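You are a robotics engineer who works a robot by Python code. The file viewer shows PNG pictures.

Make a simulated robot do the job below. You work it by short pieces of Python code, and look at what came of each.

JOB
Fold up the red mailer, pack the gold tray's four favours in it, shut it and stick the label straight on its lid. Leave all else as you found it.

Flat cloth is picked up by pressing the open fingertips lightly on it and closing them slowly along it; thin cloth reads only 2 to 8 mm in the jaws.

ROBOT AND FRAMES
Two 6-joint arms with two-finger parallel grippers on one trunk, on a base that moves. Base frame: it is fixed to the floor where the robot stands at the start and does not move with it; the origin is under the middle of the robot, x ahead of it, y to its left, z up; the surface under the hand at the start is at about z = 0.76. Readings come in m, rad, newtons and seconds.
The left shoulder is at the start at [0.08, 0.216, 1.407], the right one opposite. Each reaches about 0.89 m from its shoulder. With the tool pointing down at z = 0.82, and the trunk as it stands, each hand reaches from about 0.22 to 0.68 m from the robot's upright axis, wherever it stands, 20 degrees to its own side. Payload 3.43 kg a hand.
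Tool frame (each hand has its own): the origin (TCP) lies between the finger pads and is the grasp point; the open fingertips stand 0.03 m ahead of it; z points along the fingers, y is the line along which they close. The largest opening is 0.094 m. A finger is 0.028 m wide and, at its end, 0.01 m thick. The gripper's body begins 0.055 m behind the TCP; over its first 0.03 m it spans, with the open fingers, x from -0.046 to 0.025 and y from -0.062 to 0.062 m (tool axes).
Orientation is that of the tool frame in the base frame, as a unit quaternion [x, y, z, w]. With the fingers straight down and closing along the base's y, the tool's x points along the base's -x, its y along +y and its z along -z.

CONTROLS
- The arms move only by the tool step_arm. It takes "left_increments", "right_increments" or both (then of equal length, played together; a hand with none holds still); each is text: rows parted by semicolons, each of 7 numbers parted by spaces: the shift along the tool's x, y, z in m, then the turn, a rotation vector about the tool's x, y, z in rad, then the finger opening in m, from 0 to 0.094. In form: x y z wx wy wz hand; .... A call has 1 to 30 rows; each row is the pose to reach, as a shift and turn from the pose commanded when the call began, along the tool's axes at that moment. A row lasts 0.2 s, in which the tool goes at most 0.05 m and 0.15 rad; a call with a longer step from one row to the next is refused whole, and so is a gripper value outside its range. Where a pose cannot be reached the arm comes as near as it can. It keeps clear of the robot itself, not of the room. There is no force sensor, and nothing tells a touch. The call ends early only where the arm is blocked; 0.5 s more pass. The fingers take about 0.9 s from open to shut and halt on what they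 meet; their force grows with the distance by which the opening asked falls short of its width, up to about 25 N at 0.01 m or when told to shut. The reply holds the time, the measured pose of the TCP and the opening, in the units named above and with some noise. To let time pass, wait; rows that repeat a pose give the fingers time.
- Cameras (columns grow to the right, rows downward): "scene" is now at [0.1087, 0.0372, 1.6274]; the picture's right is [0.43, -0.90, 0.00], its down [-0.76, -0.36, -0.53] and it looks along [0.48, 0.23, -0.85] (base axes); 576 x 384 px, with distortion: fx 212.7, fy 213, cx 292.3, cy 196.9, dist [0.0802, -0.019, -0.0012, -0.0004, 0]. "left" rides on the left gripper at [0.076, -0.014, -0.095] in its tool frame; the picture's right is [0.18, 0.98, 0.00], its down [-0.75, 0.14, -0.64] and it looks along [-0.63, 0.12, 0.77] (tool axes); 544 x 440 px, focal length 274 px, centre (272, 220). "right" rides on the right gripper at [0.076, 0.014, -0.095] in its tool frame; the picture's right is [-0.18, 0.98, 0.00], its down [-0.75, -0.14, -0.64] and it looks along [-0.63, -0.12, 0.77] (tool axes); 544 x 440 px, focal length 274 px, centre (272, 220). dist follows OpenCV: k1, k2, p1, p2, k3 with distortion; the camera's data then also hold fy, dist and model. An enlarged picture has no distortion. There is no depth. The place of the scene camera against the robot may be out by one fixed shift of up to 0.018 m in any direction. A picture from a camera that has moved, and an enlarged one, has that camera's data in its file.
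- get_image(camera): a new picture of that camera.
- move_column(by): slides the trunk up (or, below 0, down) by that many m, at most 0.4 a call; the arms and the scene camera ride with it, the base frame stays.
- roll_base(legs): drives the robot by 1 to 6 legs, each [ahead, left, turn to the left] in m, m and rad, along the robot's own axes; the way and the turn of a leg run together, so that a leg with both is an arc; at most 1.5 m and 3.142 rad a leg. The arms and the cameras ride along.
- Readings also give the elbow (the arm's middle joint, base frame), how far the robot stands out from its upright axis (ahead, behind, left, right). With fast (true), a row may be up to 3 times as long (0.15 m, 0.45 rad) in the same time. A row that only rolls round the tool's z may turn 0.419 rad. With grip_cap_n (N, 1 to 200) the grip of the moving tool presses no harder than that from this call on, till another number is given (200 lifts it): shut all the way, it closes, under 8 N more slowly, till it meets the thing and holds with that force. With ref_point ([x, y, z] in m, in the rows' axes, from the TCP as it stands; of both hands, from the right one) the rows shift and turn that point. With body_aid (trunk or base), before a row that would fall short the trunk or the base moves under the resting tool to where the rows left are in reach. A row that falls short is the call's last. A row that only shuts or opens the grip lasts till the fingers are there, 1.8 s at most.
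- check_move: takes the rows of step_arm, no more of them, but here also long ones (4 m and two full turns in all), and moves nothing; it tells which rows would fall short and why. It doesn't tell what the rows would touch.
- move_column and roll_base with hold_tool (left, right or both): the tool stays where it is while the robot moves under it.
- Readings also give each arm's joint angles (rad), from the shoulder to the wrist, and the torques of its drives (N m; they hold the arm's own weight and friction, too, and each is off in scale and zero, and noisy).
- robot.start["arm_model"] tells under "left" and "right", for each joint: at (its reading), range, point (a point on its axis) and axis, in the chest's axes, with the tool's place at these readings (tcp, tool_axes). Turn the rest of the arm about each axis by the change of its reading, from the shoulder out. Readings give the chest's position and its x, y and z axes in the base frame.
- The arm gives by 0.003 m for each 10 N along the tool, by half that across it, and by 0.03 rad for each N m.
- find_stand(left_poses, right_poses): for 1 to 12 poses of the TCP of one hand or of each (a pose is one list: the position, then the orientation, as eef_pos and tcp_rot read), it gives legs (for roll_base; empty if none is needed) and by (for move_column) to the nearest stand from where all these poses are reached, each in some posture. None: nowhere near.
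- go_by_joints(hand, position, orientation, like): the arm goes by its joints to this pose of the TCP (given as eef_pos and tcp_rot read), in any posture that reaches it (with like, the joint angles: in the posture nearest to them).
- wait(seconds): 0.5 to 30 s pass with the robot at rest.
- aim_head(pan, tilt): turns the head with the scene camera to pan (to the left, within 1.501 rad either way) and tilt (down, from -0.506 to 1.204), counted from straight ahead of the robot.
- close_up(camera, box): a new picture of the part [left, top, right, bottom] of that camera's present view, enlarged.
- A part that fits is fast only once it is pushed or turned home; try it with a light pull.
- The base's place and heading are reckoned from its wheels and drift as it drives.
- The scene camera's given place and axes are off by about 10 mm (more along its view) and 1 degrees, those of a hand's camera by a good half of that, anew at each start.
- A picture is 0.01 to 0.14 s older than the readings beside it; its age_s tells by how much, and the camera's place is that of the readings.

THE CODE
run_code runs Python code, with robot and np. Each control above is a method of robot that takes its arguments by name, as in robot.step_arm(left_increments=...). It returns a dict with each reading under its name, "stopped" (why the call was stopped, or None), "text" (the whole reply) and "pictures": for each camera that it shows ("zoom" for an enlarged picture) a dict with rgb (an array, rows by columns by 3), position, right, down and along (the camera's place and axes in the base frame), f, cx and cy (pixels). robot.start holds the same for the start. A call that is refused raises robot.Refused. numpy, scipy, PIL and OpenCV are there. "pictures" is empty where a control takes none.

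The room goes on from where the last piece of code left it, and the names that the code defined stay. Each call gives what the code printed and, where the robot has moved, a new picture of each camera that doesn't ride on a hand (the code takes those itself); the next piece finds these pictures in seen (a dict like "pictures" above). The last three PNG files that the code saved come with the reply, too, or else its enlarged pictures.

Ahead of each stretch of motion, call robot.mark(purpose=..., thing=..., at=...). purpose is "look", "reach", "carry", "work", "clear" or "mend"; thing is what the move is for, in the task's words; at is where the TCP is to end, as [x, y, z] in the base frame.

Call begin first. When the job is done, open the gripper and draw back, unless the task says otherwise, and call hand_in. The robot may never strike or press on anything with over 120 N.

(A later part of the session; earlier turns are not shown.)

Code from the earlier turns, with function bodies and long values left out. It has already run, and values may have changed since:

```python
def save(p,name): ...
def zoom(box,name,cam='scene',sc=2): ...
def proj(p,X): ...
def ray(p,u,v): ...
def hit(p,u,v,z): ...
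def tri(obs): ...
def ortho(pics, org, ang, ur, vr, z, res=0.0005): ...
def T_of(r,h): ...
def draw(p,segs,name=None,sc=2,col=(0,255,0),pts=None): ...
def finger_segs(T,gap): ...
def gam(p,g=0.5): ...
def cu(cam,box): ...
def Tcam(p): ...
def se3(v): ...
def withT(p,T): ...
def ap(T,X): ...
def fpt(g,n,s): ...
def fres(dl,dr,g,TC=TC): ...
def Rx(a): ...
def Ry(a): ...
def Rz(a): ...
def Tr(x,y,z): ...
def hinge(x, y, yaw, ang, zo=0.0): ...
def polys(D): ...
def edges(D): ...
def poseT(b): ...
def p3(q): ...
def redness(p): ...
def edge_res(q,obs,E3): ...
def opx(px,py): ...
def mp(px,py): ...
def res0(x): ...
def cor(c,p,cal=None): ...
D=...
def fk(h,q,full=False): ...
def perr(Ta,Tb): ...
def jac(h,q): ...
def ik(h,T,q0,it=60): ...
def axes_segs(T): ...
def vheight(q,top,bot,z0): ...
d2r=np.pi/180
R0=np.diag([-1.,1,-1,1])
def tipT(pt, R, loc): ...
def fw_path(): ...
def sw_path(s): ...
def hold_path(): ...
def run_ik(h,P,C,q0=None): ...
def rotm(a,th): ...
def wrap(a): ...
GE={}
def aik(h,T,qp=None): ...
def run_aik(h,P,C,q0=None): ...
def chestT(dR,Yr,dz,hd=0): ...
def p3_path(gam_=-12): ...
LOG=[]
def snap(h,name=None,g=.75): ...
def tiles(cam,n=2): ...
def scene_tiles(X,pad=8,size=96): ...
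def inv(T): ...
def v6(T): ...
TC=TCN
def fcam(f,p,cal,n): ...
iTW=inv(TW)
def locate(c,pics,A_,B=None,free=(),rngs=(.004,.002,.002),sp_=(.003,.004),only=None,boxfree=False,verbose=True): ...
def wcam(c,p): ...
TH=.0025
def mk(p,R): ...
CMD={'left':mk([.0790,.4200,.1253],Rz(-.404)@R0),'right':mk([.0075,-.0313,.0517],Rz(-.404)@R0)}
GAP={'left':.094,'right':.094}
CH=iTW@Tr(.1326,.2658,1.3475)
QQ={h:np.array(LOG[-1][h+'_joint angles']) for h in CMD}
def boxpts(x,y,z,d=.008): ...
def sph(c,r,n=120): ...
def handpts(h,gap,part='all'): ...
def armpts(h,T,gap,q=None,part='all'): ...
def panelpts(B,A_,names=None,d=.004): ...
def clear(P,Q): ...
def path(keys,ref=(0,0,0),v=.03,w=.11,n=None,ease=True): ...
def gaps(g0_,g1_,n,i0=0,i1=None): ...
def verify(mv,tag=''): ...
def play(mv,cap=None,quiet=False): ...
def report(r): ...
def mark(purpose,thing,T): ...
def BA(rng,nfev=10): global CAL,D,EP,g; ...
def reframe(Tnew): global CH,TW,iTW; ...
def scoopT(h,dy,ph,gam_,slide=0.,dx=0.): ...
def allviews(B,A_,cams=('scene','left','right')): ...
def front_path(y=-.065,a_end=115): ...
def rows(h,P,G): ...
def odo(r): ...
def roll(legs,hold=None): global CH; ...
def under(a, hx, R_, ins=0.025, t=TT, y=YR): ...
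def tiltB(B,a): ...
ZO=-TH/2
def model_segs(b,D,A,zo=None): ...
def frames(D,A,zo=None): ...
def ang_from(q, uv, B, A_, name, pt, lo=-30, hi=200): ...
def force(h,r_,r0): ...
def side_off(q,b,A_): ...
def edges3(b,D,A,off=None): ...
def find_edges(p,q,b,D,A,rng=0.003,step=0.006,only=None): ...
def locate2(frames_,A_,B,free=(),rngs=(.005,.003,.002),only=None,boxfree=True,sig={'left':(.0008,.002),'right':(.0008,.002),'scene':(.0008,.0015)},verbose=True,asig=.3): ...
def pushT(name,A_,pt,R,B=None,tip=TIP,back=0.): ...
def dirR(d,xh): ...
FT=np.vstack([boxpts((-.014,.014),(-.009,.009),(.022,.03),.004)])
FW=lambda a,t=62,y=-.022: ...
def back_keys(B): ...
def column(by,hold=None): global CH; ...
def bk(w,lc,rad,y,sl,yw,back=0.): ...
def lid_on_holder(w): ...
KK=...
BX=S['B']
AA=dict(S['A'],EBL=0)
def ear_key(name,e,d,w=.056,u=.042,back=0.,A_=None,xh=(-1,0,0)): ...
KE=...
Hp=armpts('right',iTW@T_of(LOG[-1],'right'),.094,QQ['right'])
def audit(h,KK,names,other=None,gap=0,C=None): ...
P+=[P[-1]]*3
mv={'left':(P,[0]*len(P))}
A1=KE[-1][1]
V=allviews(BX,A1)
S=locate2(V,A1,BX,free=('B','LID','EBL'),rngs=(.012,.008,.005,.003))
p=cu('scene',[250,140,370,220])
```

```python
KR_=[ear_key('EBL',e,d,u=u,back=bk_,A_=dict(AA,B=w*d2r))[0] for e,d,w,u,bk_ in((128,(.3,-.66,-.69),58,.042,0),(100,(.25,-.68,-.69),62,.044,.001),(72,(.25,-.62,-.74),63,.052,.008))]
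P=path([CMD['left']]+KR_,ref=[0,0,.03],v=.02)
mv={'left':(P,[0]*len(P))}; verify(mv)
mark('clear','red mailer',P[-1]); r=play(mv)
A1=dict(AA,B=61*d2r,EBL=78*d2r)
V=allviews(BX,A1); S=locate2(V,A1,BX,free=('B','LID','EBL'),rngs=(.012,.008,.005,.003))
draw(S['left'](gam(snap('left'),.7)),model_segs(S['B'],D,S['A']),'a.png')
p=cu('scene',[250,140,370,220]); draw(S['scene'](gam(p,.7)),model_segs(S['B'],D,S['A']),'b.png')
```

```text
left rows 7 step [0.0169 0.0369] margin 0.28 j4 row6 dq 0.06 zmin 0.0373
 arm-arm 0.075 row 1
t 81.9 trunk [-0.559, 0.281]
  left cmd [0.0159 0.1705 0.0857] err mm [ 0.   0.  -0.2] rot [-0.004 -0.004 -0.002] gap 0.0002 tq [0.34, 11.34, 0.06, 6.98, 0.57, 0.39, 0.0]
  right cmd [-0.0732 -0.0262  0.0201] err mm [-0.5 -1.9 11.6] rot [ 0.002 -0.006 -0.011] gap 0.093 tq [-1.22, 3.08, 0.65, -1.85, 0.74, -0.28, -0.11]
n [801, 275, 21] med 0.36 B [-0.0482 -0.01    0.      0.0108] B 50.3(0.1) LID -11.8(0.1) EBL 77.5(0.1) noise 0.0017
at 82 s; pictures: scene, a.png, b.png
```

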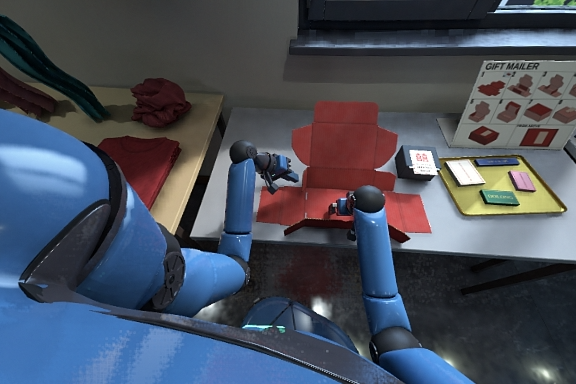

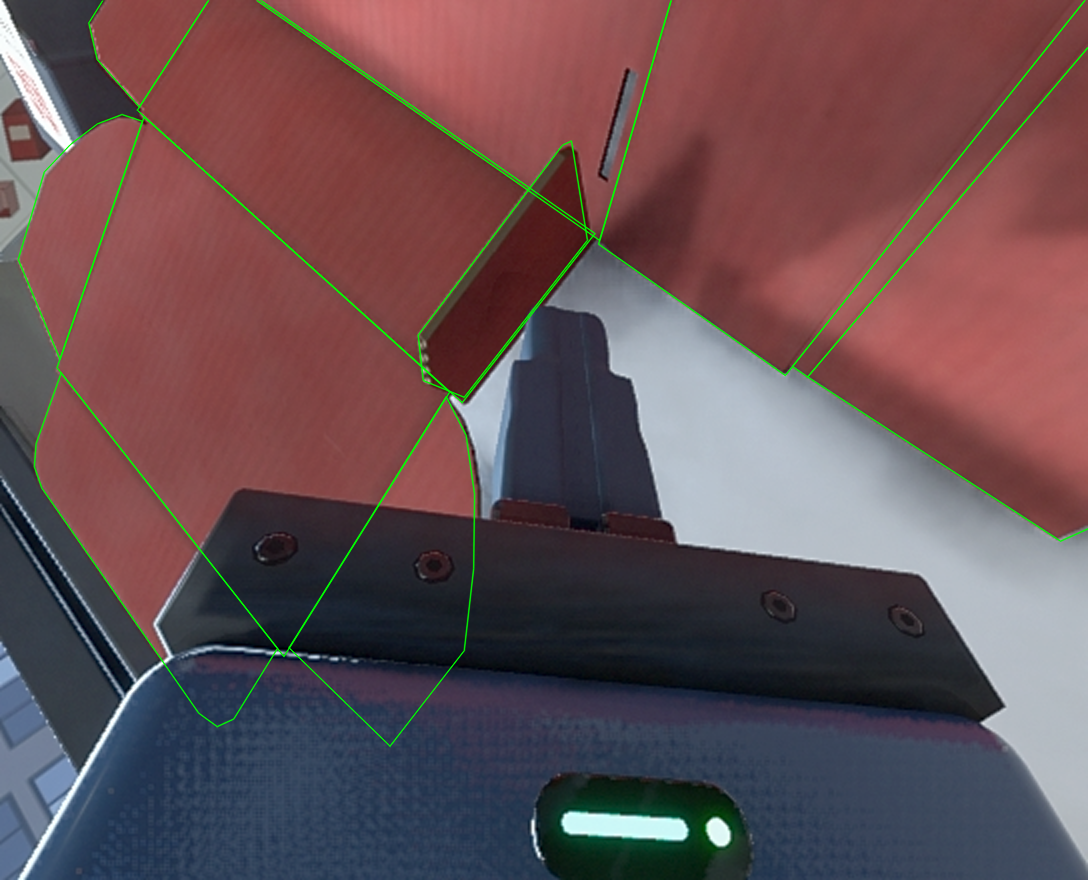

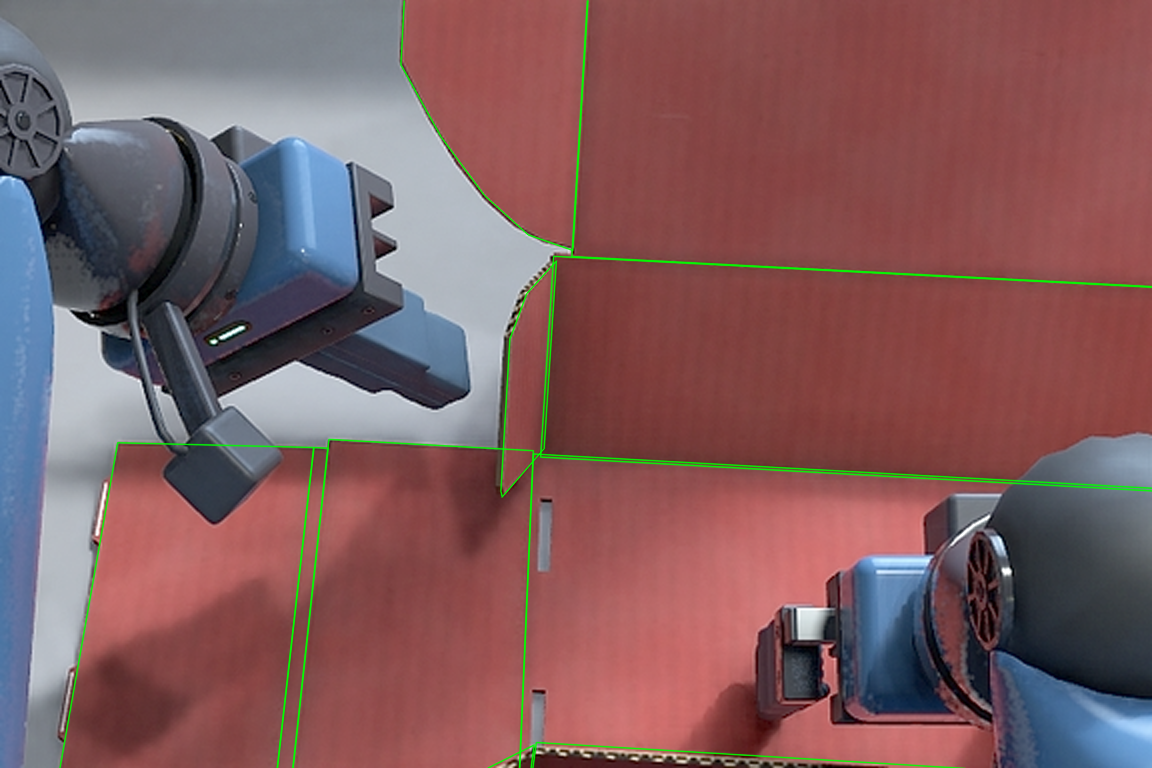

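```python
import inspect
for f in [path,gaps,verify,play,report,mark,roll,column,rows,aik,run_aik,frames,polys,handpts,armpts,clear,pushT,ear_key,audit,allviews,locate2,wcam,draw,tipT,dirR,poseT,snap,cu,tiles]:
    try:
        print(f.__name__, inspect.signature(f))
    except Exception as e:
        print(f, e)
print(BX, {k:round(np.degrees(v),1) for k,v in AA.items()})
print(S['B'], {k:round(np.degrees(v),1) for k,v in S['A'].items()})
print(D)
z=cu('scene',[215,90,455,250])
```

```text
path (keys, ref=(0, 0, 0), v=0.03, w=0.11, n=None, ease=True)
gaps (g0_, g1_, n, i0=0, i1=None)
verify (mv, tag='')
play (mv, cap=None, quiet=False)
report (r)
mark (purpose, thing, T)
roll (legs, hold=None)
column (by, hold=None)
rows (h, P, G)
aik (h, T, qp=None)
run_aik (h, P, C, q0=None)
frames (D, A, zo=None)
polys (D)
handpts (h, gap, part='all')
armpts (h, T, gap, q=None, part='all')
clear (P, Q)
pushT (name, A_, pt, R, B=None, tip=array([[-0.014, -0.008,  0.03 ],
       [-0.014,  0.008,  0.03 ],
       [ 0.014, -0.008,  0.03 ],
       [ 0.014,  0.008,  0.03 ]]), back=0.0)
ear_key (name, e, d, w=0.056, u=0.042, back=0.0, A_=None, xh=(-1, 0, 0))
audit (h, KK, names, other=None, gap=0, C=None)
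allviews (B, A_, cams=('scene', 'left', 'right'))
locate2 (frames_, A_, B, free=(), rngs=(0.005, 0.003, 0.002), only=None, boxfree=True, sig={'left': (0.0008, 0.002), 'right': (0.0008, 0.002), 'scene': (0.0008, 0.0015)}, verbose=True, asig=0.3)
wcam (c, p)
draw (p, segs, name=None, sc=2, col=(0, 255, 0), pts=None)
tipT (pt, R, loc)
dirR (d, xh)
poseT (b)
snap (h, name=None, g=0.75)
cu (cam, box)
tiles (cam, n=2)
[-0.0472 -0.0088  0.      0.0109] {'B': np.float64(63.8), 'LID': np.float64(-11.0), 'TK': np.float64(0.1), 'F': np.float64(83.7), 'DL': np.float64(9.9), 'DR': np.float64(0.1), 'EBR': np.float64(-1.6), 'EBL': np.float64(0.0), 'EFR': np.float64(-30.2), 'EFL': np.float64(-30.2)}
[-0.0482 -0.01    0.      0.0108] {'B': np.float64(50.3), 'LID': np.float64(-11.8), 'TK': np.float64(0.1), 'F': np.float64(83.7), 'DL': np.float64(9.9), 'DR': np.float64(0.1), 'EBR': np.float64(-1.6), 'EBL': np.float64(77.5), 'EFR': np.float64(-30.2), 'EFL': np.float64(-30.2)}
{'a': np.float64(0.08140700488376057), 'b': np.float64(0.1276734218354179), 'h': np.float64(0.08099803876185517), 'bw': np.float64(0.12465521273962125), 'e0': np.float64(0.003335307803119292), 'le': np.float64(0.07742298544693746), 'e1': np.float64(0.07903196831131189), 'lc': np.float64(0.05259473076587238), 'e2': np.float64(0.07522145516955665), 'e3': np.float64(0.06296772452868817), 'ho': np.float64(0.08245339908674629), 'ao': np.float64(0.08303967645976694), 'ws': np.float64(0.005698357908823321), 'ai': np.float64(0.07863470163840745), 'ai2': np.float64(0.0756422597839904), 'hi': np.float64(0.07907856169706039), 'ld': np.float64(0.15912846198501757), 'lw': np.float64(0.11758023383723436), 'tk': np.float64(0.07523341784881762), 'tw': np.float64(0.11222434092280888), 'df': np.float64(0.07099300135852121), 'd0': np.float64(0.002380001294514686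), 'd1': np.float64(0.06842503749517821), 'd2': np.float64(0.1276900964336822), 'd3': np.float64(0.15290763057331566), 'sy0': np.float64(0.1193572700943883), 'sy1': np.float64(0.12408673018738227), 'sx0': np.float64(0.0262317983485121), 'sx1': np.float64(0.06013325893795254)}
at 82 s; pictures: 529_zoom.png
```

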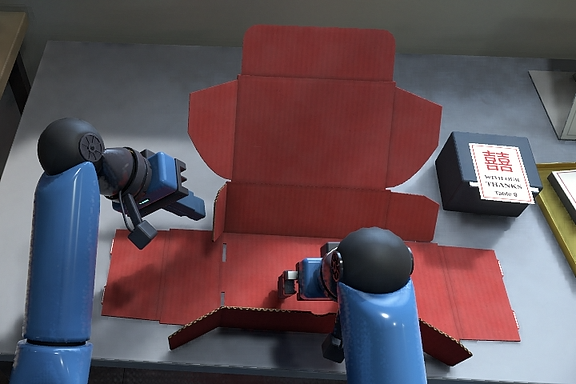

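```python
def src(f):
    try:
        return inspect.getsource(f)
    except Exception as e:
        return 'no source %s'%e
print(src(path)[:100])
import time
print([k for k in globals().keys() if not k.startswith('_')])
for h in ('left','right'):
    print(h, np.round(CMD[h],4), GAP[h], np.round(QQ[h],3))
print(np.round(CH,4))
print(R0)
Fr=frames(D,{k:0. for k in AA})
for k,v in Fr.items(): print(k, np.round(v[:3,3],4), np.round(v[:3,0],2), np.round(v[:3,1],2), np.round(v[:3,2],2))
print({k:np.round(np.array(v),4).tolist() for k,v in polys(D).items()})
print(robot.start['arm_model']['left'])
```

```text
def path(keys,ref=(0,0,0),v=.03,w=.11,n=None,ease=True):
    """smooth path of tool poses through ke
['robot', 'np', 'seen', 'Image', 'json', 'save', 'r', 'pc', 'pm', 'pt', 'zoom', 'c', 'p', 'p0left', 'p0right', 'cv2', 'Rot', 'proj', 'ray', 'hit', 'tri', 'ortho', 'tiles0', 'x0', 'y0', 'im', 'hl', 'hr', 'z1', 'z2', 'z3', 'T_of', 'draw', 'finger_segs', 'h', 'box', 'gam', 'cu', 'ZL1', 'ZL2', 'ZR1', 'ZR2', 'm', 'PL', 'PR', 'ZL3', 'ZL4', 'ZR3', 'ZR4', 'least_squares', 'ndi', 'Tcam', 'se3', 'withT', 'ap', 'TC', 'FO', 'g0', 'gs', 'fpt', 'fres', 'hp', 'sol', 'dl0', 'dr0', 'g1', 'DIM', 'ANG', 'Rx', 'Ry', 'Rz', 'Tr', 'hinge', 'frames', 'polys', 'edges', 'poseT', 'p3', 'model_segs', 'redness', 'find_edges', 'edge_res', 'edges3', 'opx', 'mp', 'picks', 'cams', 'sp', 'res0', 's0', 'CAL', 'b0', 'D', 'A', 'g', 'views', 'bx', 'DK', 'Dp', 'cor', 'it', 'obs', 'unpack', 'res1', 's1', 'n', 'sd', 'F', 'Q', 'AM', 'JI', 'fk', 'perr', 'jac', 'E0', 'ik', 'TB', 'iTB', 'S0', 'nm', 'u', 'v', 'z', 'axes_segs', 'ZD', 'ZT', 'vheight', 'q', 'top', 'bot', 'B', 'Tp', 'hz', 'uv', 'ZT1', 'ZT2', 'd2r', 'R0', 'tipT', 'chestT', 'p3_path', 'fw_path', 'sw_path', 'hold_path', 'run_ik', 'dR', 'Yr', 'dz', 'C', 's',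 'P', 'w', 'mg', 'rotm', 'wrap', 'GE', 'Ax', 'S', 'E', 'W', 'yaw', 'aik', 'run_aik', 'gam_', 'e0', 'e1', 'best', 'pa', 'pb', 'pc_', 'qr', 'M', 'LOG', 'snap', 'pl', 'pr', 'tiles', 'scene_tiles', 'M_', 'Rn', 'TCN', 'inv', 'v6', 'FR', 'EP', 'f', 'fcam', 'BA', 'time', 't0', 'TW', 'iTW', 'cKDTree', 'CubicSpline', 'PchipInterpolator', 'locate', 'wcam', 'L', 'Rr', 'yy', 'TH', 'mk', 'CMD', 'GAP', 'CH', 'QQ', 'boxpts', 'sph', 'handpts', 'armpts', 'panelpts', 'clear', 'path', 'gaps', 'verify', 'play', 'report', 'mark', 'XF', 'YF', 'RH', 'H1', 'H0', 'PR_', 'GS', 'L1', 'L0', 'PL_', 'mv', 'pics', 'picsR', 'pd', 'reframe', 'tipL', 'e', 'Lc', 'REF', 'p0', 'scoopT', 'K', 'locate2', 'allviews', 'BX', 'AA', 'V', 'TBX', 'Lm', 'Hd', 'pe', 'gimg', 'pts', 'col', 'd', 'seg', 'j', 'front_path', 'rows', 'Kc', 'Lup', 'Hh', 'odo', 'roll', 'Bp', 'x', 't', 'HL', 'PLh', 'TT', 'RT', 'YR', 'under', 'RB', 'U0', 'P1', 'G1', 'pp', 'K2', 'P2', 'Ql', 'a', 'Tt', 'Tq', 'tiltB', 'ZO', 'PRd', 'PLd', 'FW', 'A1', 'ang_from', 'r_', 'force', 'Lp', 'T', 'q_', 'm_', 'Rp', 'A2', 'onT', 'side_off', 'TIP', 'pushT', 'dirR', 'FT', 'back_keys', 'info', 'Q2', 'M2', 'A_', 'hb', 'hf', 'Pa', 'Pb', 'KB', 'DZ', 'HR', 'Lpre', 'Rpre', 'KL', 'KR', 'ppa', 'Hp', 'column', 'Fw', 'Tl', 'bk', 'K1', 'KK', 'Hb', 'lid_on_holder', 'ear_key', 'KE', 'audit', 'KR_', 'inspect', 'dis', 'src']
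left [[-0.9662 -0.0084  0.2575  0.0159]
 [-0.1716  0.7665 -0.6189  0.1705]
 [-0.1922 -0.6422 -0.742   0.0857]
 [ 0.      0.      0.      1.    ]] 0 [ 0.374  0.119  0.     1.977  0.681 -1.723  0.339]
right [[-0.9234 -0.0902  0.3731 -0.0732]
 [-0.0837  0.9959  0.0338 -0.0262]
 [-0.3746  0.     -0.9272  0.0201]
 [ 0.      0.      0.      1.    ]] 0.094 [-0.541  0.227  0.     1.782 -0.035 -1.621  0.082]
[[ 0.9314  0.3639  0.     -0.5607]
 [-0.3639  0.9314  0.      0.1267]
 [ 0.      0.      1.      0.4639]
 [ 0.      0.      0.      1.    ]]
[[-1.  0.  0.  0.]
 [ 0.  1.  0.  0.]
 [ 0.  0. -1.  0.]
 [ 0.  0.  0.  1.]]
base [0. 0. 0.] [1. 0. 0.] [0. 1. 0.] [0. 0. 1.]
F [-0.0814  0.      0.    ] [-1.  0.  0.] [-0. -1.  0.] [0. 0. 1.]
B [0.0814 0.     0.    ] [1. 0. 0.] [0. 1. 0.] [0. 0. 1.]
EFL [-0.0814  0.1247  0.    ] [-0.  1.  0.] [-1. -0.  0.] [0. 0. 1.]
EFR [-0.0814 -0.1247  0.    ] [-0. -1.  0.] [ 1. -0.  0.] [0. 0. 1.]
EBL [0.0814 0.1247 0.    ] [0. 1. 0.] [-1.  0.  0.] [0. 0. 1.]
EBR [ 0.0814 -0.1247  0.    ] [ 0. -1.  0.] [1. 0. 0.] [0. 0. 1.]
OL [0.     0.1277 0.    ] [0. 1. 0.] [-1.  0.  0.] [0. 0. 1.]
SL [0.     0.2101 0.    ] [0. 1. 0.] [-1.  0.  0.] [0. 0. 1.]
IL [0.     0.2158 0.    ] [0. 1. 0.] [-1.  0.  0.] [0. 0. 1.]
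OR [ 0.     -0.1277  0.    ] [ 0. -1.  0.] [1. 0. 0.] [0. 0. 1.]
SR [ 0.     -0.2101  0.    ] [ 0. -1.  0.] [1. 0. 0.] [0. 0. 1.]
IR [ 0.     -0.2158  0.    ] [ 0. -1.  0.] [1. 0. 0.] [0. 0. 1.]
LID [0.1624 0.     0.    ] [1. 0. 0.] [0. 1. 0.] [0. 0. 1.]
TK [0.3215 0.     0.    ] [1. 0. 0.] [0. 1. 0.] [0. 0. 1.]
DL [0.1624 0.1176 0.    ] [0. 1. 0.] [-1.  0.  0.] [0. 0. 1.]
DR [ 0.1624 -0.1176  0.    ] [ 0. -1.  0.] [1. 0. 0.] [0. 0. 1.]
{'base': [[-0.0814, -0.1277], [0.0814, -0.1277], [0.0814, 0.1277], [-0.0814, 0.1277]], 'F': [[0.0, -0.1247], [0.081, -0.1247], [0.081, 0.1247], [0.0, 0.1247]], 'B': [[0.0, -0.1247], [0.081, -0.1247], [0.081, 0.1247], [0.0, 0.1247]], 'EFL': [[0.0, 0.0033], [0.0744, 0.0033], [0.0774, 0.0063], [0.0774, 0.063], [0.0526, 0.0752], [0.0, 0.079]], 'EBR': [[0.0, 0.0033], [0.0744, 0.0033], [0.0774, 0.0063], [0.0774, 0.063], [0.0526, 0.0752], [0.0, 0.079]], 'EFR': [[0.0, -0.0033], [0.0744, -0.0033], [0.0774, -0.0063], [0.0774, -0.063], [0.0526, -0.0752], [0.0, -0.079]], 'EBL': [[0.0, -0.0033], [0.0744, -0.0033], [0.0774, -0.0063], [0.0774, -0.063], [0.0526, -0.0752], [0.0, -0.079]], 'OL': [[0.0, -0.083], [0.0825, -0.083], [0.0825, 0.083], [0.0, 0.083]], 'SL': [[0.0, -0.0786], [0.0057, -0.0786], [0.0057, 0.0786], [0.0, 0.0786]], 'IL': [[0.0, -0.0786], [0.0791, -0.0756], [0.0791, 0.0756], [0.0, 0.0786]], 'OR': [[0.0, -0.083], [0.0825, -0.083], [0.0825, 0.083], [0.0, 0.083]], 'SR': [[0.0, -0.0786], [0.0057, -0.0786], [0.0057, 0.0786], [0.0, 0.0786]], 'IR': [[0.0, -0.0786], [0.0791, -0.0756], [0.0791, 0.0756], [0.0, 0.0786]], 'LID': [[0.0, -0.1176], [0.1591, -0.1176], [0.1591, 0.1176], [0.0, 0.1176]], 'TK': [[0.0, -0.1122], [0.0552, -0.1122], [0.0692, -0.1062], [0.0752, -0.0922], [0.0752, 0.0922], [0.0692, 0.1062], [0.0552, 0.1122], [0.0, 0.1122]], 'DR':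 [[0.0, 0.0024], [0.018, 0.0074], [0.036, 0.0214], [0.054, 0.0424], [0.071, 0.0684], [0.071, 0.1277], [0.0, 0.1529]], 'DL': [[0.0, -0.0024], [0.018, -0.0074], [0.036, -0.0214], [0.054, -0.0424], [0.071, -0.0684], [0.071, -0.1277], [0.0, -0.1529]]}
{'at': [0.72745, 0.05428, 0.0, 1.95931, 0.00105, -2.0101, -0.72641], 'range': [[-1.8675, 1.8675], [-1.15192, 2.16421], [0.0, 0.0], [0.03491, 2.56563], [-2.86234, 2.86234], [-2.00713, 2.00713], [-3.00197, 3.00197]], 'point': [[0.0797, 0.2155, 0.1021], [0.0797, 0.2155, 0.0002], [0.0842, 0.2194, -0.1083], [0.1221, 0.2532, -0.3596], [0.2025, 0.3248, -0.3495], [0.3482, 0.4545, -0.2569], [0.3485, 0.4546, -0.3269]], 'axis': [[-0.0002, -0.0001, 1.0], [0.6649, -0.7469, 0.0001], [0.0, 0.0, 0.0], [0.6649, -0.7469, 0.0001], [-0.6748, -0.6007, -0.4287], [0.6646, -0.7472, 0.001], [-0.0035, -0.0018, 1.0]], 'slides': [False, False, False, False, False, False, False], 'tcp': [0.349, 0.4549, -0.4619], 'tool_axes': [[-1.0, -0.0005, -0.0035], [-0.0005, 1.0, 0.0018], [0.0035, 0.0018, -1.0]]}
at 82 s; pictures: none, as the robot has not moved
```

```python
np.set_printoptions(precision=4,suppress=True,linewidth=170)
print(ZO, GE['left']['l1'],GE['left']['l2'], GE['left']['S'], GE['left']['wl']); print(LOG[-1]['text'][:1500])
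BX=S['B'].copy(); AA=dict(S['A']); TBX=poseT(BX)
R04=mk([0,0,0],R0) if R0.shape==(3,3) else R0
def Rside(el,lam,sg): return Rx(-sg*(90-el)*d2r)@Ry(-lam*d2r)@R04
AU=dict(AA); AU['B']=87*d2r; AU['EBL']=90*d2r
HLb=tipT([.035,D['bw'],.0034],Ry(-14*d2r)@R04,[0,0,.03])
REL=inv(frames(D,AU)['EBL'])@HLb; print('rel',REL)
def holdL(b,e,back=0.,B=None):
    A_=dict(AA); A_['B']=b*d2r; A_['EBL']=e*d2r
    return poseT(BX if B is None else B)@frames(D,A_)['EBL']@REL@Tr(0,0,-back),A_
def tiltM(sg,rho):  # roll of the box about its floor edge on side sg; the other side rises
    return Tr(0,sg*D['b'],-TH)@Rx(-sg*rho*d2r)@Tr(0,-sg*D['b'],TH)
def ear_dir(name,e,lean,A_):
    A2=dict(A_); A2[name]=e*d2r; Fp=frames(D,A2)[name]; sg=np.sign(polys(D)[name][0][1])
    return -sg*Fp[:3,1]*np.cos(lean*d2r)+Fp[:3,2]*np.sin(lean*d2r)
def side_pose(sg,s,z,el,lam): return TBX@tipT([0.,sg*(D['b']+s),z],Rside(el,lam,sg),[0,0,.03])
def sideset(sg,el0,lam): return [side_pose(sg,*k,lam) for k in [(.17,.035,el0),(.13,.02,el0),(.11,.075,el0),(.06,.105,el0),(-.01,.09,el0),(-.02,.06,55),(-.003,.04,90)]]
PLs=[holdL(50.3,77.5,.09)[0],holdL(50.3,77.5)[0],holdL(70,84)[0],holdL(87,90)[0],TBX@tiltM(1,12)@HLb]
EFRk=[ear_key('EFR',e,ear_dir('EFR',e,12,AU),u=.014,A_=AU)[0] for e in(-30,20,70,120,158)]
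EFLk=[ear_key('EFL',e,ear_dir('EFL',e,12,AU),u=.014,A_=AU)[0] for e in(-30,20,70,120,158)]
EBRk=[ear_key('EBR',e,d,A_=AU)[0] for e,d in((0,(-.1,.57,-.82)),(45,(0,.5,-.85)),(90,(.1,.3,-.95)),(158,(.3,.1,-.95)))]
HRb=tipT([0,-D['bw'],.035],Ry(-12*d2r)@R04,[0,0,.03])
def mmin(h,P,C): return min(aik(h,inv(C)@T)[1].min() for T in P)
def search(sets,Xs,Ys,Hs,Zs,top=6):
    out=[]
    for x in Xs:
        for y in Ys:
            for hd in Hs:
                for z in Zs:
                    C=Tr(x,y,z)@Rz(hd); m=9
                    for h,P in sets:
                        m=min(m,mmin(h,P,C))
                        if m<-.05: break
                    out.append((m,x,y,hd,z))
    out.sort(reverse=True); return np.array(out[:top])
t0=time.time()
for el0,lam in((35,15),(40,25)):
    s1=[('right',sideset(-1,el0,lam)+EFRk+EBRk),('left',PLs)]; s2=[('left',sideset(1,el0,lam)+EFLk),('right',[TBX@HRb,TBX@tiltM(-1,12)@HRb])]
    print(el0,lam); print(search(s1,[-.55,-.48],[-.2,-.1,0,.1],[-.35,0],[.5,.58,.66],4)); print(search(s1+s2,[-.55,-.48],[-.05,0,.05],[-.2,0],[.5,.58,.66],3)); print(time.time()-t0)
```

```text
-0.00125 0.36424591835441367 0.3196720022739718 [0.0797 0.2155 0.0002] [ 0.0001 -0.     -0.205 ]
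time_s: 81.9
left_eef_pos: [0.5199, 0.4679, 0.8491]
left_tcp_rot: [-0.233, 0.903, -0.309, 0.188]
left_finger_gap: 0.0002
left_joint angles: [0.374, 0.119, 0.0, 1.977, 0.681, -1.723, 0.339]
left_joint torques: [0.34, 11.34, 0.06, 6.98, 0.57, 0.39, 0.0]
left_elbow: [0.1515, 0.4487, 0.8703]
right_eef_pos: [0.5157, 0.25, 0.7952]
right_tcp_rot: [-0.235, 0.952, 0.047, 0.188]
right_finger_gap: 0.093
right_joint angles: [-0.541, 0.227, 0.0, 1.782, -0.035, -1.621, 0.082]
right_joint torques: [-1.22, 3.08, 0.65, -1.85, 0.74, -0.28, -0.11]
right_elbow: [0.1952, 0.0507, 0.8833]
left joints allow a turn about the tool's z of: [3.316, -2.618]
trunk travel left (down, up): [-0.559, 0.281]
robot x, y, heading: [0.0068, 0.1999, 0.03]
stands out: [0.555, 0.392, 0.411, 0.357]
chest position: [0.0045, 0.1996, 1.2288]
chest axes: [[0.9995, 0.0316, 0.0023], [-0.0316, 0.9995, 0.0006], [-0.0022, -0.0007, 1.0]]
head pan, tilt: [0.442, 1.009]
rel [[ 0.9563  0.     -0.2924  0.0554]
 [ 0.2924  0.      0.9563 -0.0309]
 [ 0.     -1.      0.     -0.0013]
 [ 0.      0.      0.      1.    ]]
35 15
[[ 0.1095 -0.55    0.1     0.      0.58  ]
 [ 0.0583 -0.48   -0.2     0.      0.66  ]
 [ 0.0454 -0.48    0.      0.      0.66  ]
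 [ 0.0208 -0.55   -0.2     0.      0.58  ]]
[[ 0.081  -0.48    0.05    0.      0.66  ]
 [ 0.0454 -0.48    0.      0.      0.66  ]
 [ 0.0362 -0.55    0.05    0.      0.58  ]]
1.271054744720459
40 25
[[ 0.1347 -0.48    0.1     0.      0.66  ]
 [ 0.1111 -0.55    0.1     0.      0.58  ]
 [ 0.0583 -0.48   -0.2     0.      0.66  ]
 [ 0.0454 -0.48    0.      0.      0.66  ]]
[[ 0.081  -0.48    0.05    0.      0.66  ]
 [ 0.0454 -0.48    0.      0.      0.66  ]
 [ 0.0362 -0.55    0.05    0.      0.58  ]]
2.3970868587493896
at 82 s; pictures: none, as the robot has not moved
```

```python
def show(C,el0=38,lam=20):
    for nm,h,P in (('pinchL','left',PLs),('EBR','right',EBRk),('EFR','right',EFRk),('sideR','right',sideset(-1,el0,lam)),('holdR','right',[TBX@HRb,TBX@tiltM(-1,12)@HRb]),('EFL','left',EFLk),('sideL','left',sideset(1,el0,lam)),('now','right',[CMD['right']])):
        o=[aik(h,inv(C)@T) for T in P]; print('  ',nm,' '.join('%.2f(j%d)'%(m.min(),m.argmin()) for q,m in o))
for c in [(-.55,.1,0,.58),(-.48,.05,0,.66),(-.50,.08,0,.66),(-.50,.0,-.37,.64),(-.56,.127,-.37,.58),(-.5,.127,-.37,.62)]:
    print(c); show(Tr(c[0],c[1],c[3])@Rz(c[2]))
```

```text
(-0.55, 0.1, 0, 0.58)
   pinchL 0.11(j4) 0.31(j4) 0.34(j4) 0.56(j4) 0.64(j4)
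   EBR 0.31(j2) 0.25(j4) 0.28(j4) 0.52(j4)
   EFR 0.54(j2) 0.54(j4) 0.38(j4) 0.25(j4) 0.17(j4)
   sideR 0.26(j4) 0.30(j4) 0.19(j4) 0.18(j4) 0.30(j4) 0.42(j4) 0.53(j4)
   holdR 0.39(j4) 0.37(j4)
   EFL 0.45(j4) 0.58(j4) 0.50(j4) 0.37(j4) 0.28(j4)
   sideL 0.49(j4) 0.60(j4) 0.54(j4) 0.59(j4) 0.78(j4) 0.76(j4) 0.51(j4)
   now 0.72(j4)
(-0.48, 0.05, 0, 0.66)
   pinchL 0.08(j4) 0.32(j4) 0.48(j4) 0.75(j4) 0.84(j4)
   EBR 0.44(j4) 0.39(j4) 0.49(j4) 0.75(j4)
   EFR 0.65(j1) 0.75(j2) 0.65(j4) 0.49(j4) 0.41(j4)
   sideR 0.34(j4) 0.39(j4) 0.28(j4) 0.29(j4) 0.46(j4) 0.66(j4) 0.78(j2)
   holdR 0.63(j4) 0.62(j4)
   EFL 0.73(j4) 0.76(j2) 0.73(j4) 0.56(j4) 0.46(j4)
   sideL 0.46(j4) 0.57(j4) 0.50(j4) 0.58(j4) 0.82(j4) 0.84(j2) 0.73(j4)
   now 0.94(j4)
(-0.5, 0.08, 0, 0.66)
   pinchL 0.17(j4) 0.45(j4) 0.52(j4) 0.77(j4) 0.86(j4)
   EBR -0.01(j2) 0.41(j4) 0.48(j4) 0.75(j4)
   EFR 0.70(j1) 0.80(j2) 0.62(j4) 0.47(j4) 0.41(j4)
   sideR 0.39(j4) 0.43(j4) 0.28(j4) 0.28(j4) 0.42(j4) 0.61(j4) 0.78(j4)
   holdR 0.63(j4) 0.60(j4)
   EFL 0.69(j4) 0.82(j2) 0.74(j4) 0.58(j4) 0.49(j4)
   sideL 0.54(j4) 0.66(j4) 0.60(j4) 0.68(j4) 0.90(j4) 0.91(j2) 0.73(j4)
   now 0.96(j4)
(-0.5, 0.0, -0.37, 0.64)
   pinchL -0.13(j4) 0.09(j4) 0.35(j4) 0.70(j4) 0.73(j4)
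   EBR -0.34(j2) 0.58(j4) 0.57(j4) 0.77(j4)
   EFR 0.73(j4) 0.77(j4) 0.64(j4) 0.52(j4) 0.44(j4)
   sideR 0.52(j4) 0.59(j4) 0.48(j4) 0.50(j4) 0.66(j4) 0.76(j4) 0.73(j4)
   holdR 0.60(j4) 0.63(j4)
   EFL 0.50(j1) 0.58(j2) 0.65(j4) 0.45(j4) 0.37(j4)
   sideL 0.20(j4) 0.27(j4) 0.19(j4) 0.23(j4) 0.45(j4) 0.67(j2) 0.60(j2)
   now 0.92(j4)
(-0.56, 0.127, -0.37, 0.58)
   pinchL -0.12(j4) 0.07(j4) 0.24(j4) 0.50(j4) 0.60(j4)
   EBR -0.79(j2) -0.16(j2) 0.43(j4) 0.63(j4)
   EFR 0.59(j4) 0.56(j4) 0.45(j4) 0.36(j4) 0.28(j4)
   sideR -0.27(j2) -0.15(j2) 0.37(j4) 0.32(j4) 0.42(j4) 0.51(j4) 0.59(j4)
   holdR 0.48(j4) 0.46(j4)
   EFL 0.45(j4) 0.53(j2) 0.49(j4) 0.33(j4) 0.23(j4)
   sideL 0.38(j4) 0.50(j4) 0.45(j4) 0.53(j4) 0.64(j2) 0.62(j2) 0.47(j4)
   now 0.77(j4)
(-0.5, 0.127, -0.37, 0.62)
   pinchL -0.11(j4) 0.10(j4) 0.32(j4) 0.60(j4) 0.72(j4)
   EBR -0.50(j2) 0.51(j4) 0.44(j4) 0.67(j4)
   EFR 0.73(j4) 0.66(j4) 0.51(j4) 0.40(j4) 0.33(j4)
   sideR -0.16(j2) -0.05(j2) 0.33(j4) 0.29(j4) 0.40(j4) 0.53(j4) 0.67(j4)
   holdR 0.54(j4) 0.51(j4)
   EFL 0.53(j4) 0.56(j2) 0.64(j2) 0.45(j4) 0.34(j4)
   sideL 0.37(j4) 0.50(j4) 0.47(j4) 0.59(j4) 0.64(j2) 0.61(j2) 0.57(j4)
   now 0.85(j4)
at 82 s; pictures: none, as the robot has not moved
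```

```python
el0,lam=38,20
s1=[('left',PLs),('right',EBRk+sideset(-1,el0,lam)+EFRk)]; s2=[('left',sideset(1,el0,lam)+EFLk),('right',[TBX@HRb,TBX@tiltM(-1,12)@HRb])]
print(search(s1+s2,[-.54,-.52,-.50,-.48],[.03,.06,.09,.12],[-.1,0,.1,.2],[.58,.61,.64,.67],14))
for z in (.55,.6,.63,.65):
    C=Tr(0,0,z-CH[2,3])@CH; print(z,[aik(h,inv(C)@CMD[h])[1].round(2) for h in CMD])
```

```text
[[ 0.2058 -0.48    0.06    0.1     0.67  ]
 [ 0.1723 -0.48    0.03    0.1     0.67  ]
 [ 0.1631 -0.5     0.06    0.1     0.64  ]
 [ 0.1594 -0.48    0.09    0.      0.67  ]
 [ 0.1592 -0.5     0.03    0.      0.67  ]
 [ 0.1517 -0.52    0.09    0.1     0.61  ]
 [ 0.146  -0.52    0.06    0.      0.64  ]
 [ 0.1433 -0.48    0.03    0.2     0.64  ]
 [ 0.1342 -0.52    0.06    0.1     0.61  ]
 [ 0.1292 -0.48    0.06    0.2     0.64  ]
 [ 0.1282 -0.5     0.03    0.1     0.64  ]
 [ 0.126  -0.48    0.06    0.      0.67  ]
 [ 0.1257 -0.48    0.09    0.1     0.64  ]
 [ 0.1239 -0.54    0.06    0.1     0.58  ]]
0.55 [array([1.5 , 1.2 , 0.78, 2.19, 0.49, 2.82]), array([1.33, 1.33, 1.03, 2.83, 0.67, 2.92])]
0.6 [array([1.5 , 1.19, 0.92, 2.18, 0.61, 2.92]), array([1.33, 1.34, 1.2 , 2.83, 0.83, 2.92])]
0.63 [array([1.5 , 1.2 , 1.02, 2.17, 0.69, 2.98]), array([1.33, 1.36, 1.22, 2.83, 0.93, 2.91])]
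0.65 [array([1.5 , 1.2 , 1.1 , 2.16, 0.74, 2.98]), array([1.33, 1.37, 1.13, 2.83, 1.  , 2.91])]
at 82 s; pictures: none, as the robot has not moved
```

```python
def leg_to(x,y,hd):
    M=inv(CH)@(Tr(x,y,CH[2,3])@Rz(hd)); th=np.arctan2(M[1,0],M[0,0])
    if abs(th)<1e-4: return [float(M[0,3]),float(M[1,3]),0.]
    V=np.array([[np.sin(th),-(1-np.cos(th))],[1-np.cos(th),np.sin(th)]])/th; a=np.linalg.solve(V,M[:2,3]); return [float(a[0]),float(a[1]),float(th)]
mark('reach','back-left ear of the mailer',holdL(50.3,77.5)[0])
r=column(0.65-CH[2,3],hold='both')
lg=leg_to(-.50,.05,0.); print(lg)
r,M=roll([lg],hold='both'); print(CH, r['text'][-700:])
```

```text
t 85.2 trunk [-0.745, 0.095]
  left cmd [0.0159 0.1705 0.0857] err mm [0.2 0.  0. ] rot [-0.004 -0.002 -0.003] gap 0.0002 tq [-0.11, 9.04, -0.18, 7.63, 0.72, 0.11, 0.01]
  right cmd [-0.0732 -0.0262  0.0201] err mm [-1.4 -1.4 12.5] rot [ 0.002 -0.002 -0.011] gap 0.093 tq [-0.97, 3.92, 0.16, -0.72, 0.54, 0.04, -0.12]
[0.0743153976877143, -0.06445145721428222, 0.3724596115390228]
t 88.8 trunk [-0.745, 0.095]
  left cmd [0.0159 0.1705 0.0857] err mm [-0.5  4.8  0.4] rot [0.002 0.003 0.016] gap 0.0002 tq [-0.15, 10.55, 0.02, 7.23, 0.85, 0.25, 0.01]
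  right cmd [-0.0732 -0.0262  0.0201] err mm [-1.2  2.4 12. ] rot [-0.004  0.001  0.   ] gap 0.0937 tq [-2.0, 1.13, 0.12, -2.96, 2.17, 0.28, -0.18]
[[ 1.     -0.0085  0.     -0.502 ]
 [ 0.0085  1.      0.      0.0476]
 [ 0.      0.      1.      0.6499]
 [ 0.      0.      0.      1.    ]] 4, -1.318, -0.084]
left_joint torques: [-0.15, 10.55, 0.02, 7.23, 0.85, 0.25, 0.01]
left_elbow: [0.1439, 0.4179, 1.0573]
right_eef_pos: [0.5134, 0.2537, 0.7956]
right_tcp_rot: [-0.241, 0.952, 0.045, 0.185]
right_finger_gap: 0.0937
right_joint angles: [-0.454, -0.133, 0.0, 1.62, -0.152, -1.129, 0.408]
right_joint torques: [-2.0, 1.13, 0.12, -2.96, 2.17, 0.28, -0.18]
right_elbow: [0.2432, -0.0212, 1.0497]
trunk travel left (down, up): [-0.745, 0.095]
robot x, y, heading: [0.0921, 0.1504, 0.411]
stands out: [0.546, 0.346, 0.333, 0.366]
chest position: [0.091, 0.1525, 1.4133]
chest axes: [[0.9162, 0.4007, 0.0018], [-0.4007, 0.9162, 0.0006], [-0.0015, -0.0012, 1.0]]
head pan, tilt: [0.442, 1.009]
at 89 s; pictures: scene
```

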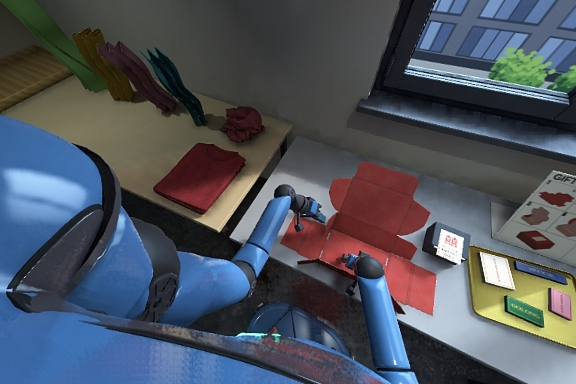

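```python
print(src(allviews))
def meas(n=8):
    rs=[robot.get_image(camera='left') for i in range(n)]; out={}
    for h in CMD:
        Ts=[iTW@T_of(r_,h) for r_ in rs]; d=np.mean([v6(inv(Ts[0])@T) for T in Ts],0); out[h]=Ts[0]@se3(d)
    return out
r_=robot.get_image(camera='left'); print([k for k in r_.keys()])
```

```text
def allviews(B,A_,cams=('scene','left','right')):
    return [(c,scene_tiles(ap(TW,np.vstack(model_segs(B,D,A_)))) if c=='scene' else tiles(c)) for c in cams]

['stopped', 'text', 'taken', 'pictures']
at 89 s; pictures: none, as the robot has not moved
```

```python
def meas(n=8):
    out={}
    for h in CMD:
        Ts=[iTW@Tcam(snap(h))@inv(TC[h]) for i in range(n)]; d=np.array([v6(inv(Ts[0])@T) for T in Ts]); out[h]=Ts[0]@se3(d.mean(0))
    return out
MS=meas()
for h in CMD: print(h,perr(CMD[h],MS[h]),perr(iTW@T_of(LOG[-1],h),MS[h]))
V=allviews(BX,AA)
S=locate2(V,AA,BX,free=('B','LID','F','EBL','EFL','EFR','EBR','DL','DR'),rngs=(.008,.005,.003,.002))
for h in CMD: print(h,perr(MS[h],S[h+'_tool']))
z=cu('scene',[260,150,470,330]); draw(S['scene'](z),model_segs(S['B'],D,S['A']),'a.png')
p=snap('left'); draw(S['left'](gam(p,.7)),model_segs(S['B'],D,S['A']),'b.png')
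```

```text
left [0.0007 0.0055 0.0001 0.0006 0.0022 0.0151] [ 0.0013  0.0007 -0.0003 -0.0014 -0.0008 -0.0005]
right [-0.001   0.0053  0.0125  0.0014 -0.0011  0.0046] [ 0.0002  0.003   0.0005  0.005  -0.0017  0.0042]
n [514, 237, 16] med 0.31 B [-0.048  -0.0051  0.      0.0157] B 50.1(0.2) LID -11.6(0.3) F 84.3(0.2) EBL 62.6(0.4) EFL -31.5(0.5) EFR -29.2(0.2) EBR -1.9(0.2) DL 9.2(1.2) DR 0.2(0.1) noise 0.002
left [-0.0019  0.0006  0.0002  0.0039 -0.002   0.0008]
right [-0.     -0.0005  0.0011 -0.0007 -0.0015 -0.0008]
at 89 s; pictures: a.png, b.png
```

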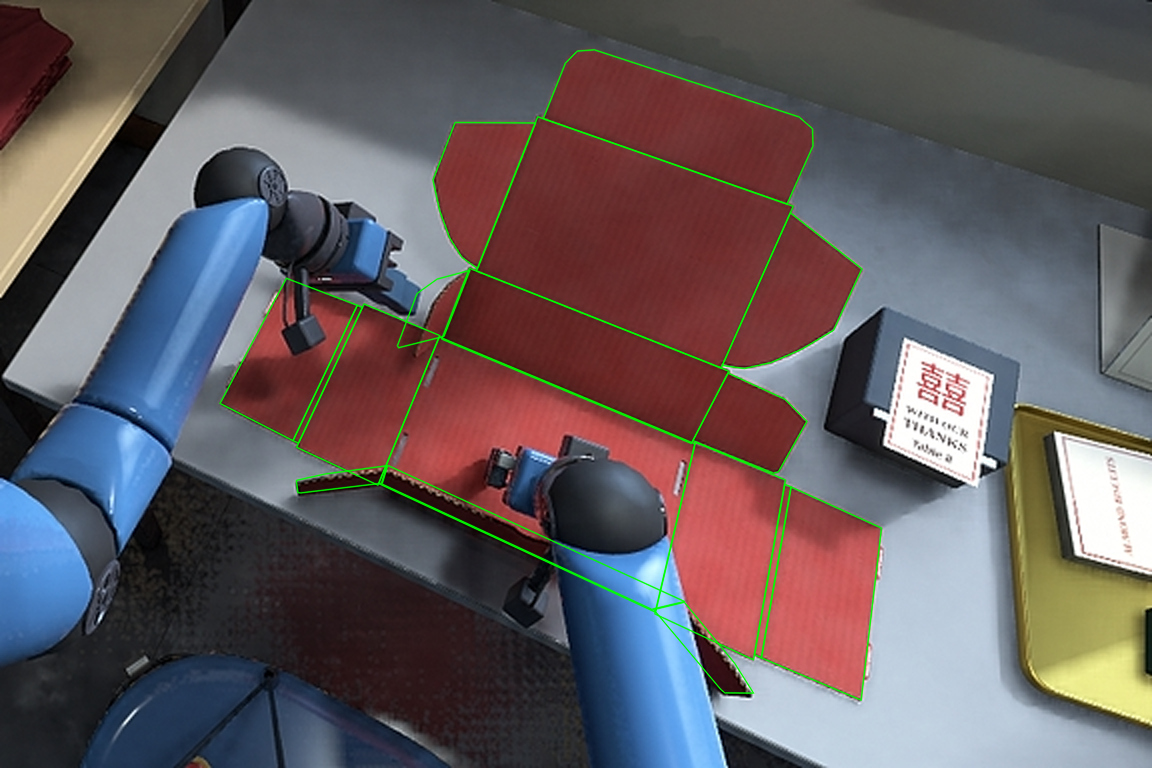

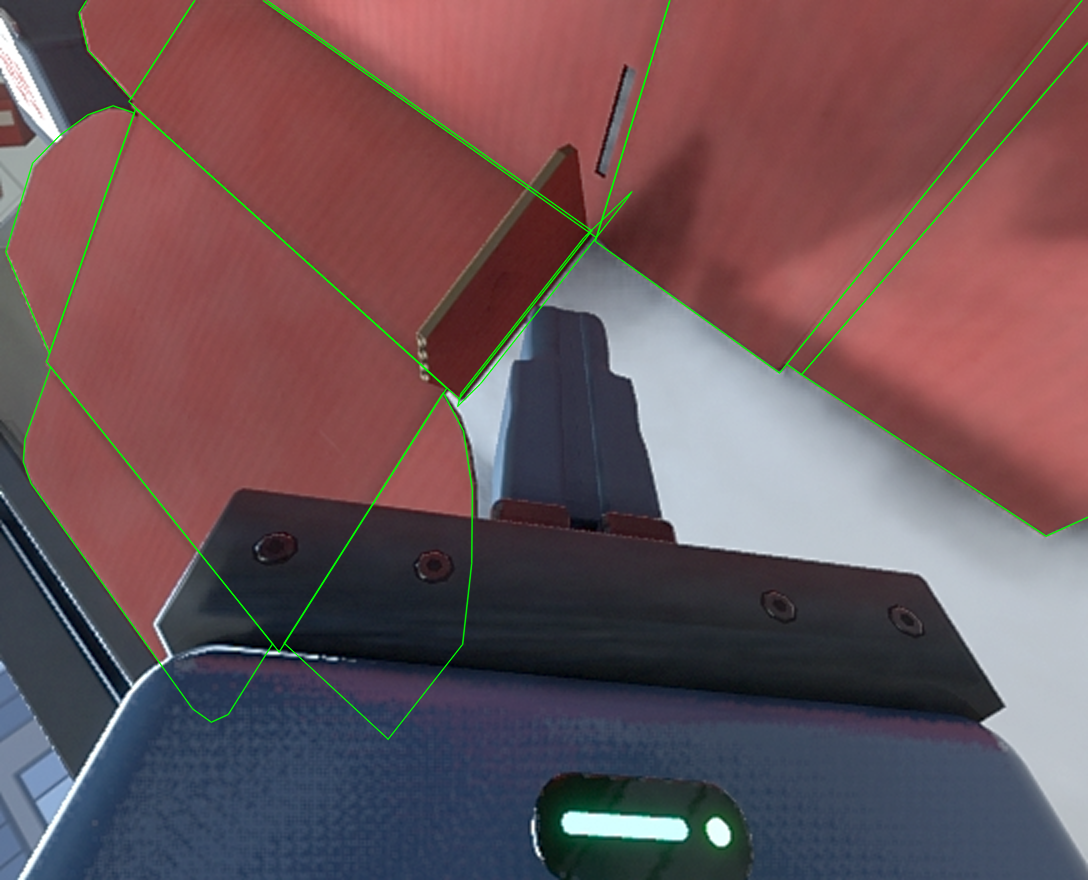

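```python
BX=S['B'].copy(); TBX=poseT(BX); AA=dict(S['A'])
q=S['left'](p)
for e in (74,76,78,80):
    A_=dict(AA); A_['EBL']=e*d2r; Fp=TBX@frames(D,A_,ZO)['EBL']
    print(e,(proj(q,ap(Fp,np.array([[.0774,-.005,-TH/2],[.0774,-.063,-TH/2]])))*2).round(0).tolist())
AA['EBL']=77.5*d2r
z2=cu('left',[150,40,380,230]); draw(S['left'](gam(z2,.6)),model_segs(BX,D,AA),'a.png')
z3=cu('scene',[300,180,380,240]); draw(S['scene'](gam(z3,.7)),model_segs(BX,D,AA),'b.png')
```

```text
74 [[585.0, 155.0], [436.0, 348.0]]
76 [[576.0, 148.0], [428.0, 341.0]]
78 [[567.0, 141.0], [420.0, 334.0]]
80 [[558.0, 134.0], [411.0, 327.0]]
at 89 s; pictures: a.png, b.png
```

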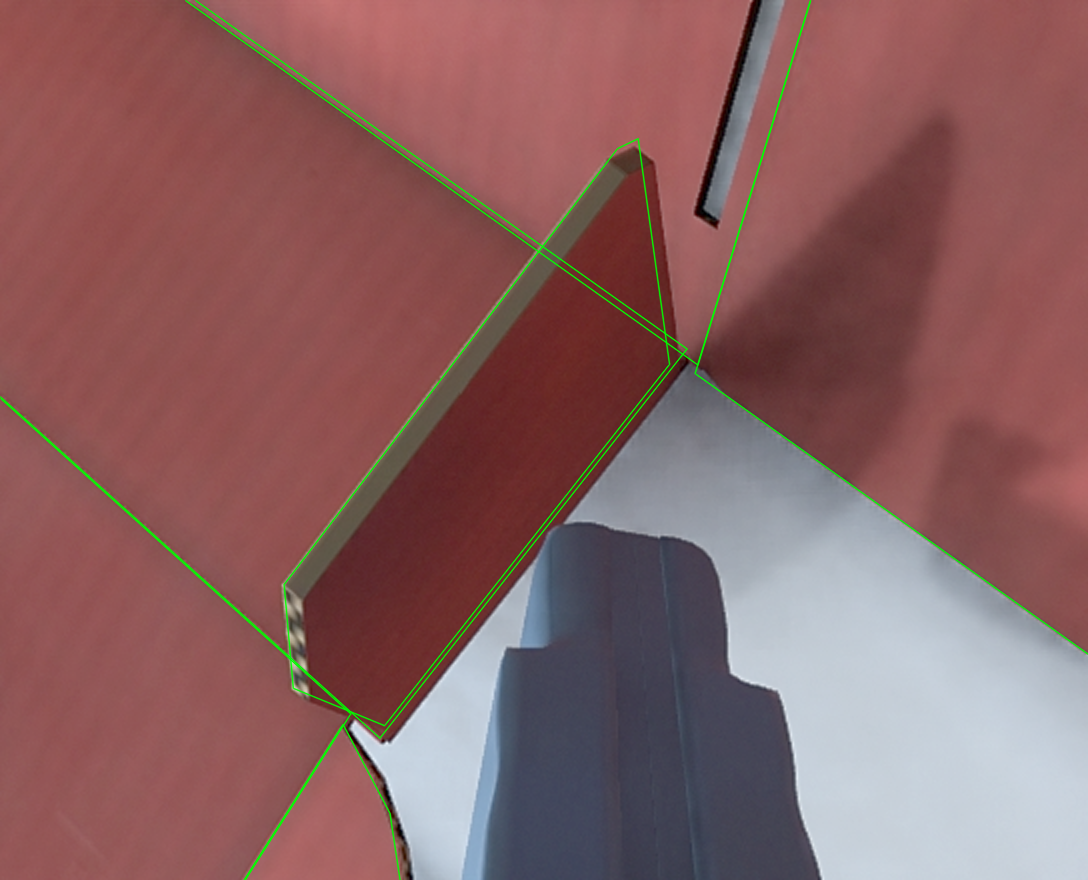

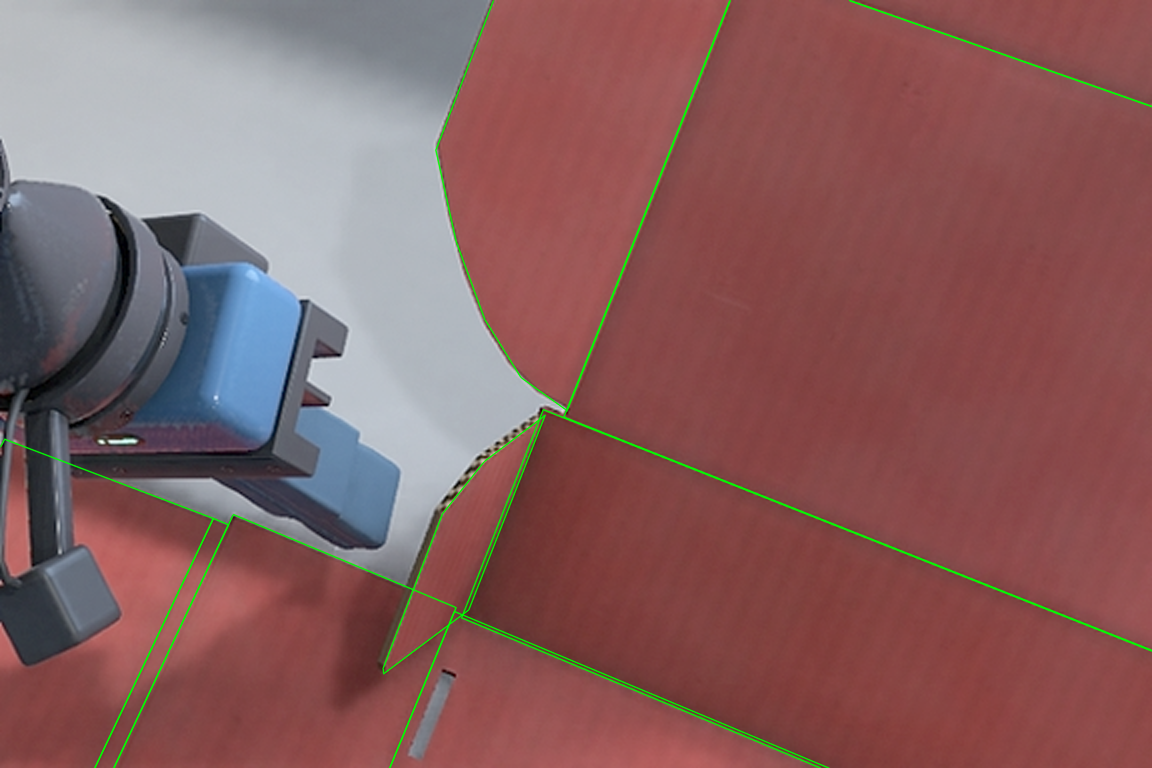

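```python
MS=meas()
for h in CMD: CMD[h]=MS[h].copy()
b_now=AA['B']/d2r
AU=dict(AA); AU['B']=87*d2r; AU['EBL']=90*d2r
Tp0=holdL(b_now,77.5)[0]; Tp1=holdL(b_now,77.5,.05)[0]; Tp2=holdL(b_now,77.5,.092)[0]
def blend(T0,T1,k): 
    d=v6(inv(T0)@T1); return T0@se3(d*k)
Km=blend(CMD['left'],Tp2,.55); Km[:3,3]+=[0,.012,.018]
PL=path([CMD['left'],Km,Tp2,Tp1,Tp0],ref=(0,0,.03),v=.025)
pp=panelpts(BX,AA)
def cl_report(h,P,G,pp,lim=.012):
    for i,(T,g_) in enumerate(zip(P,G)):
        H=armpts(h,T,g_); c={n:clear(H,pp[n]) for n in pp}; print(i,'g%.3f'%g_,ap(inv(TBX),ap(T,[0,0,.03])),{n:round(v,4) for n,v in c.items() if v<lim})
GL=gaps(0,.03,len(PL),2,7)
cl_report('left',PL,GL,pp)
HR1=Tr(0,0,-.004)@CMD['right']
verify({'left':(PL,GL),'right':([HR1],[.094])})
```

```text
0 g0.000 [0.0757 0.1615 0.0716] {}
1 g0.000 [0.0763 0.1615 0.0801] {'EBL': 0.0119}
2 g0.006 [0.077  0.1613 0.0887] {'EBL': 0.0083}
3 g0.012 [0.0779 0.1612 0.0965] {'EBL': 0.01}
4 g0.018 [0.0788 0.1609 0.1028] {}
5 g0.024 [0.0798 0.1606 0.1069] {}
6 g0.030 [0.081  0.1575 0.1096] {}
7 g0.030 [0.0825 0.1514 0.1118] {}
8 g0.030 [0.0837 0.1449 0.1134] {}
9 g0.030 [0.0841 0.1407 0.114 ] {}
10 g0.030 [0.0782 0.1391 0.1002] {}
11 g0.030 [0.0681 0.138  0.0766] {}
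12 g0.030 [0.0606 0.1368 0.0592] {}
13 g0.030 [0.0539 0.1357 0.0435] {}
14 g0.030 [0.0479 0.1347 0.0296] {}
 left rows 15 step [0.0257 0.1327] margin 0.10 j4 row8 dq 0.14 zmin 0.0209
 right rows 1 step [0.004 0.   ] margin 0.89 j4 row0 dq 0.02 zmin -0.0046
 arm-arm 0.080 row 14
at 89 s; pictures: none, as the robot has not moved
```

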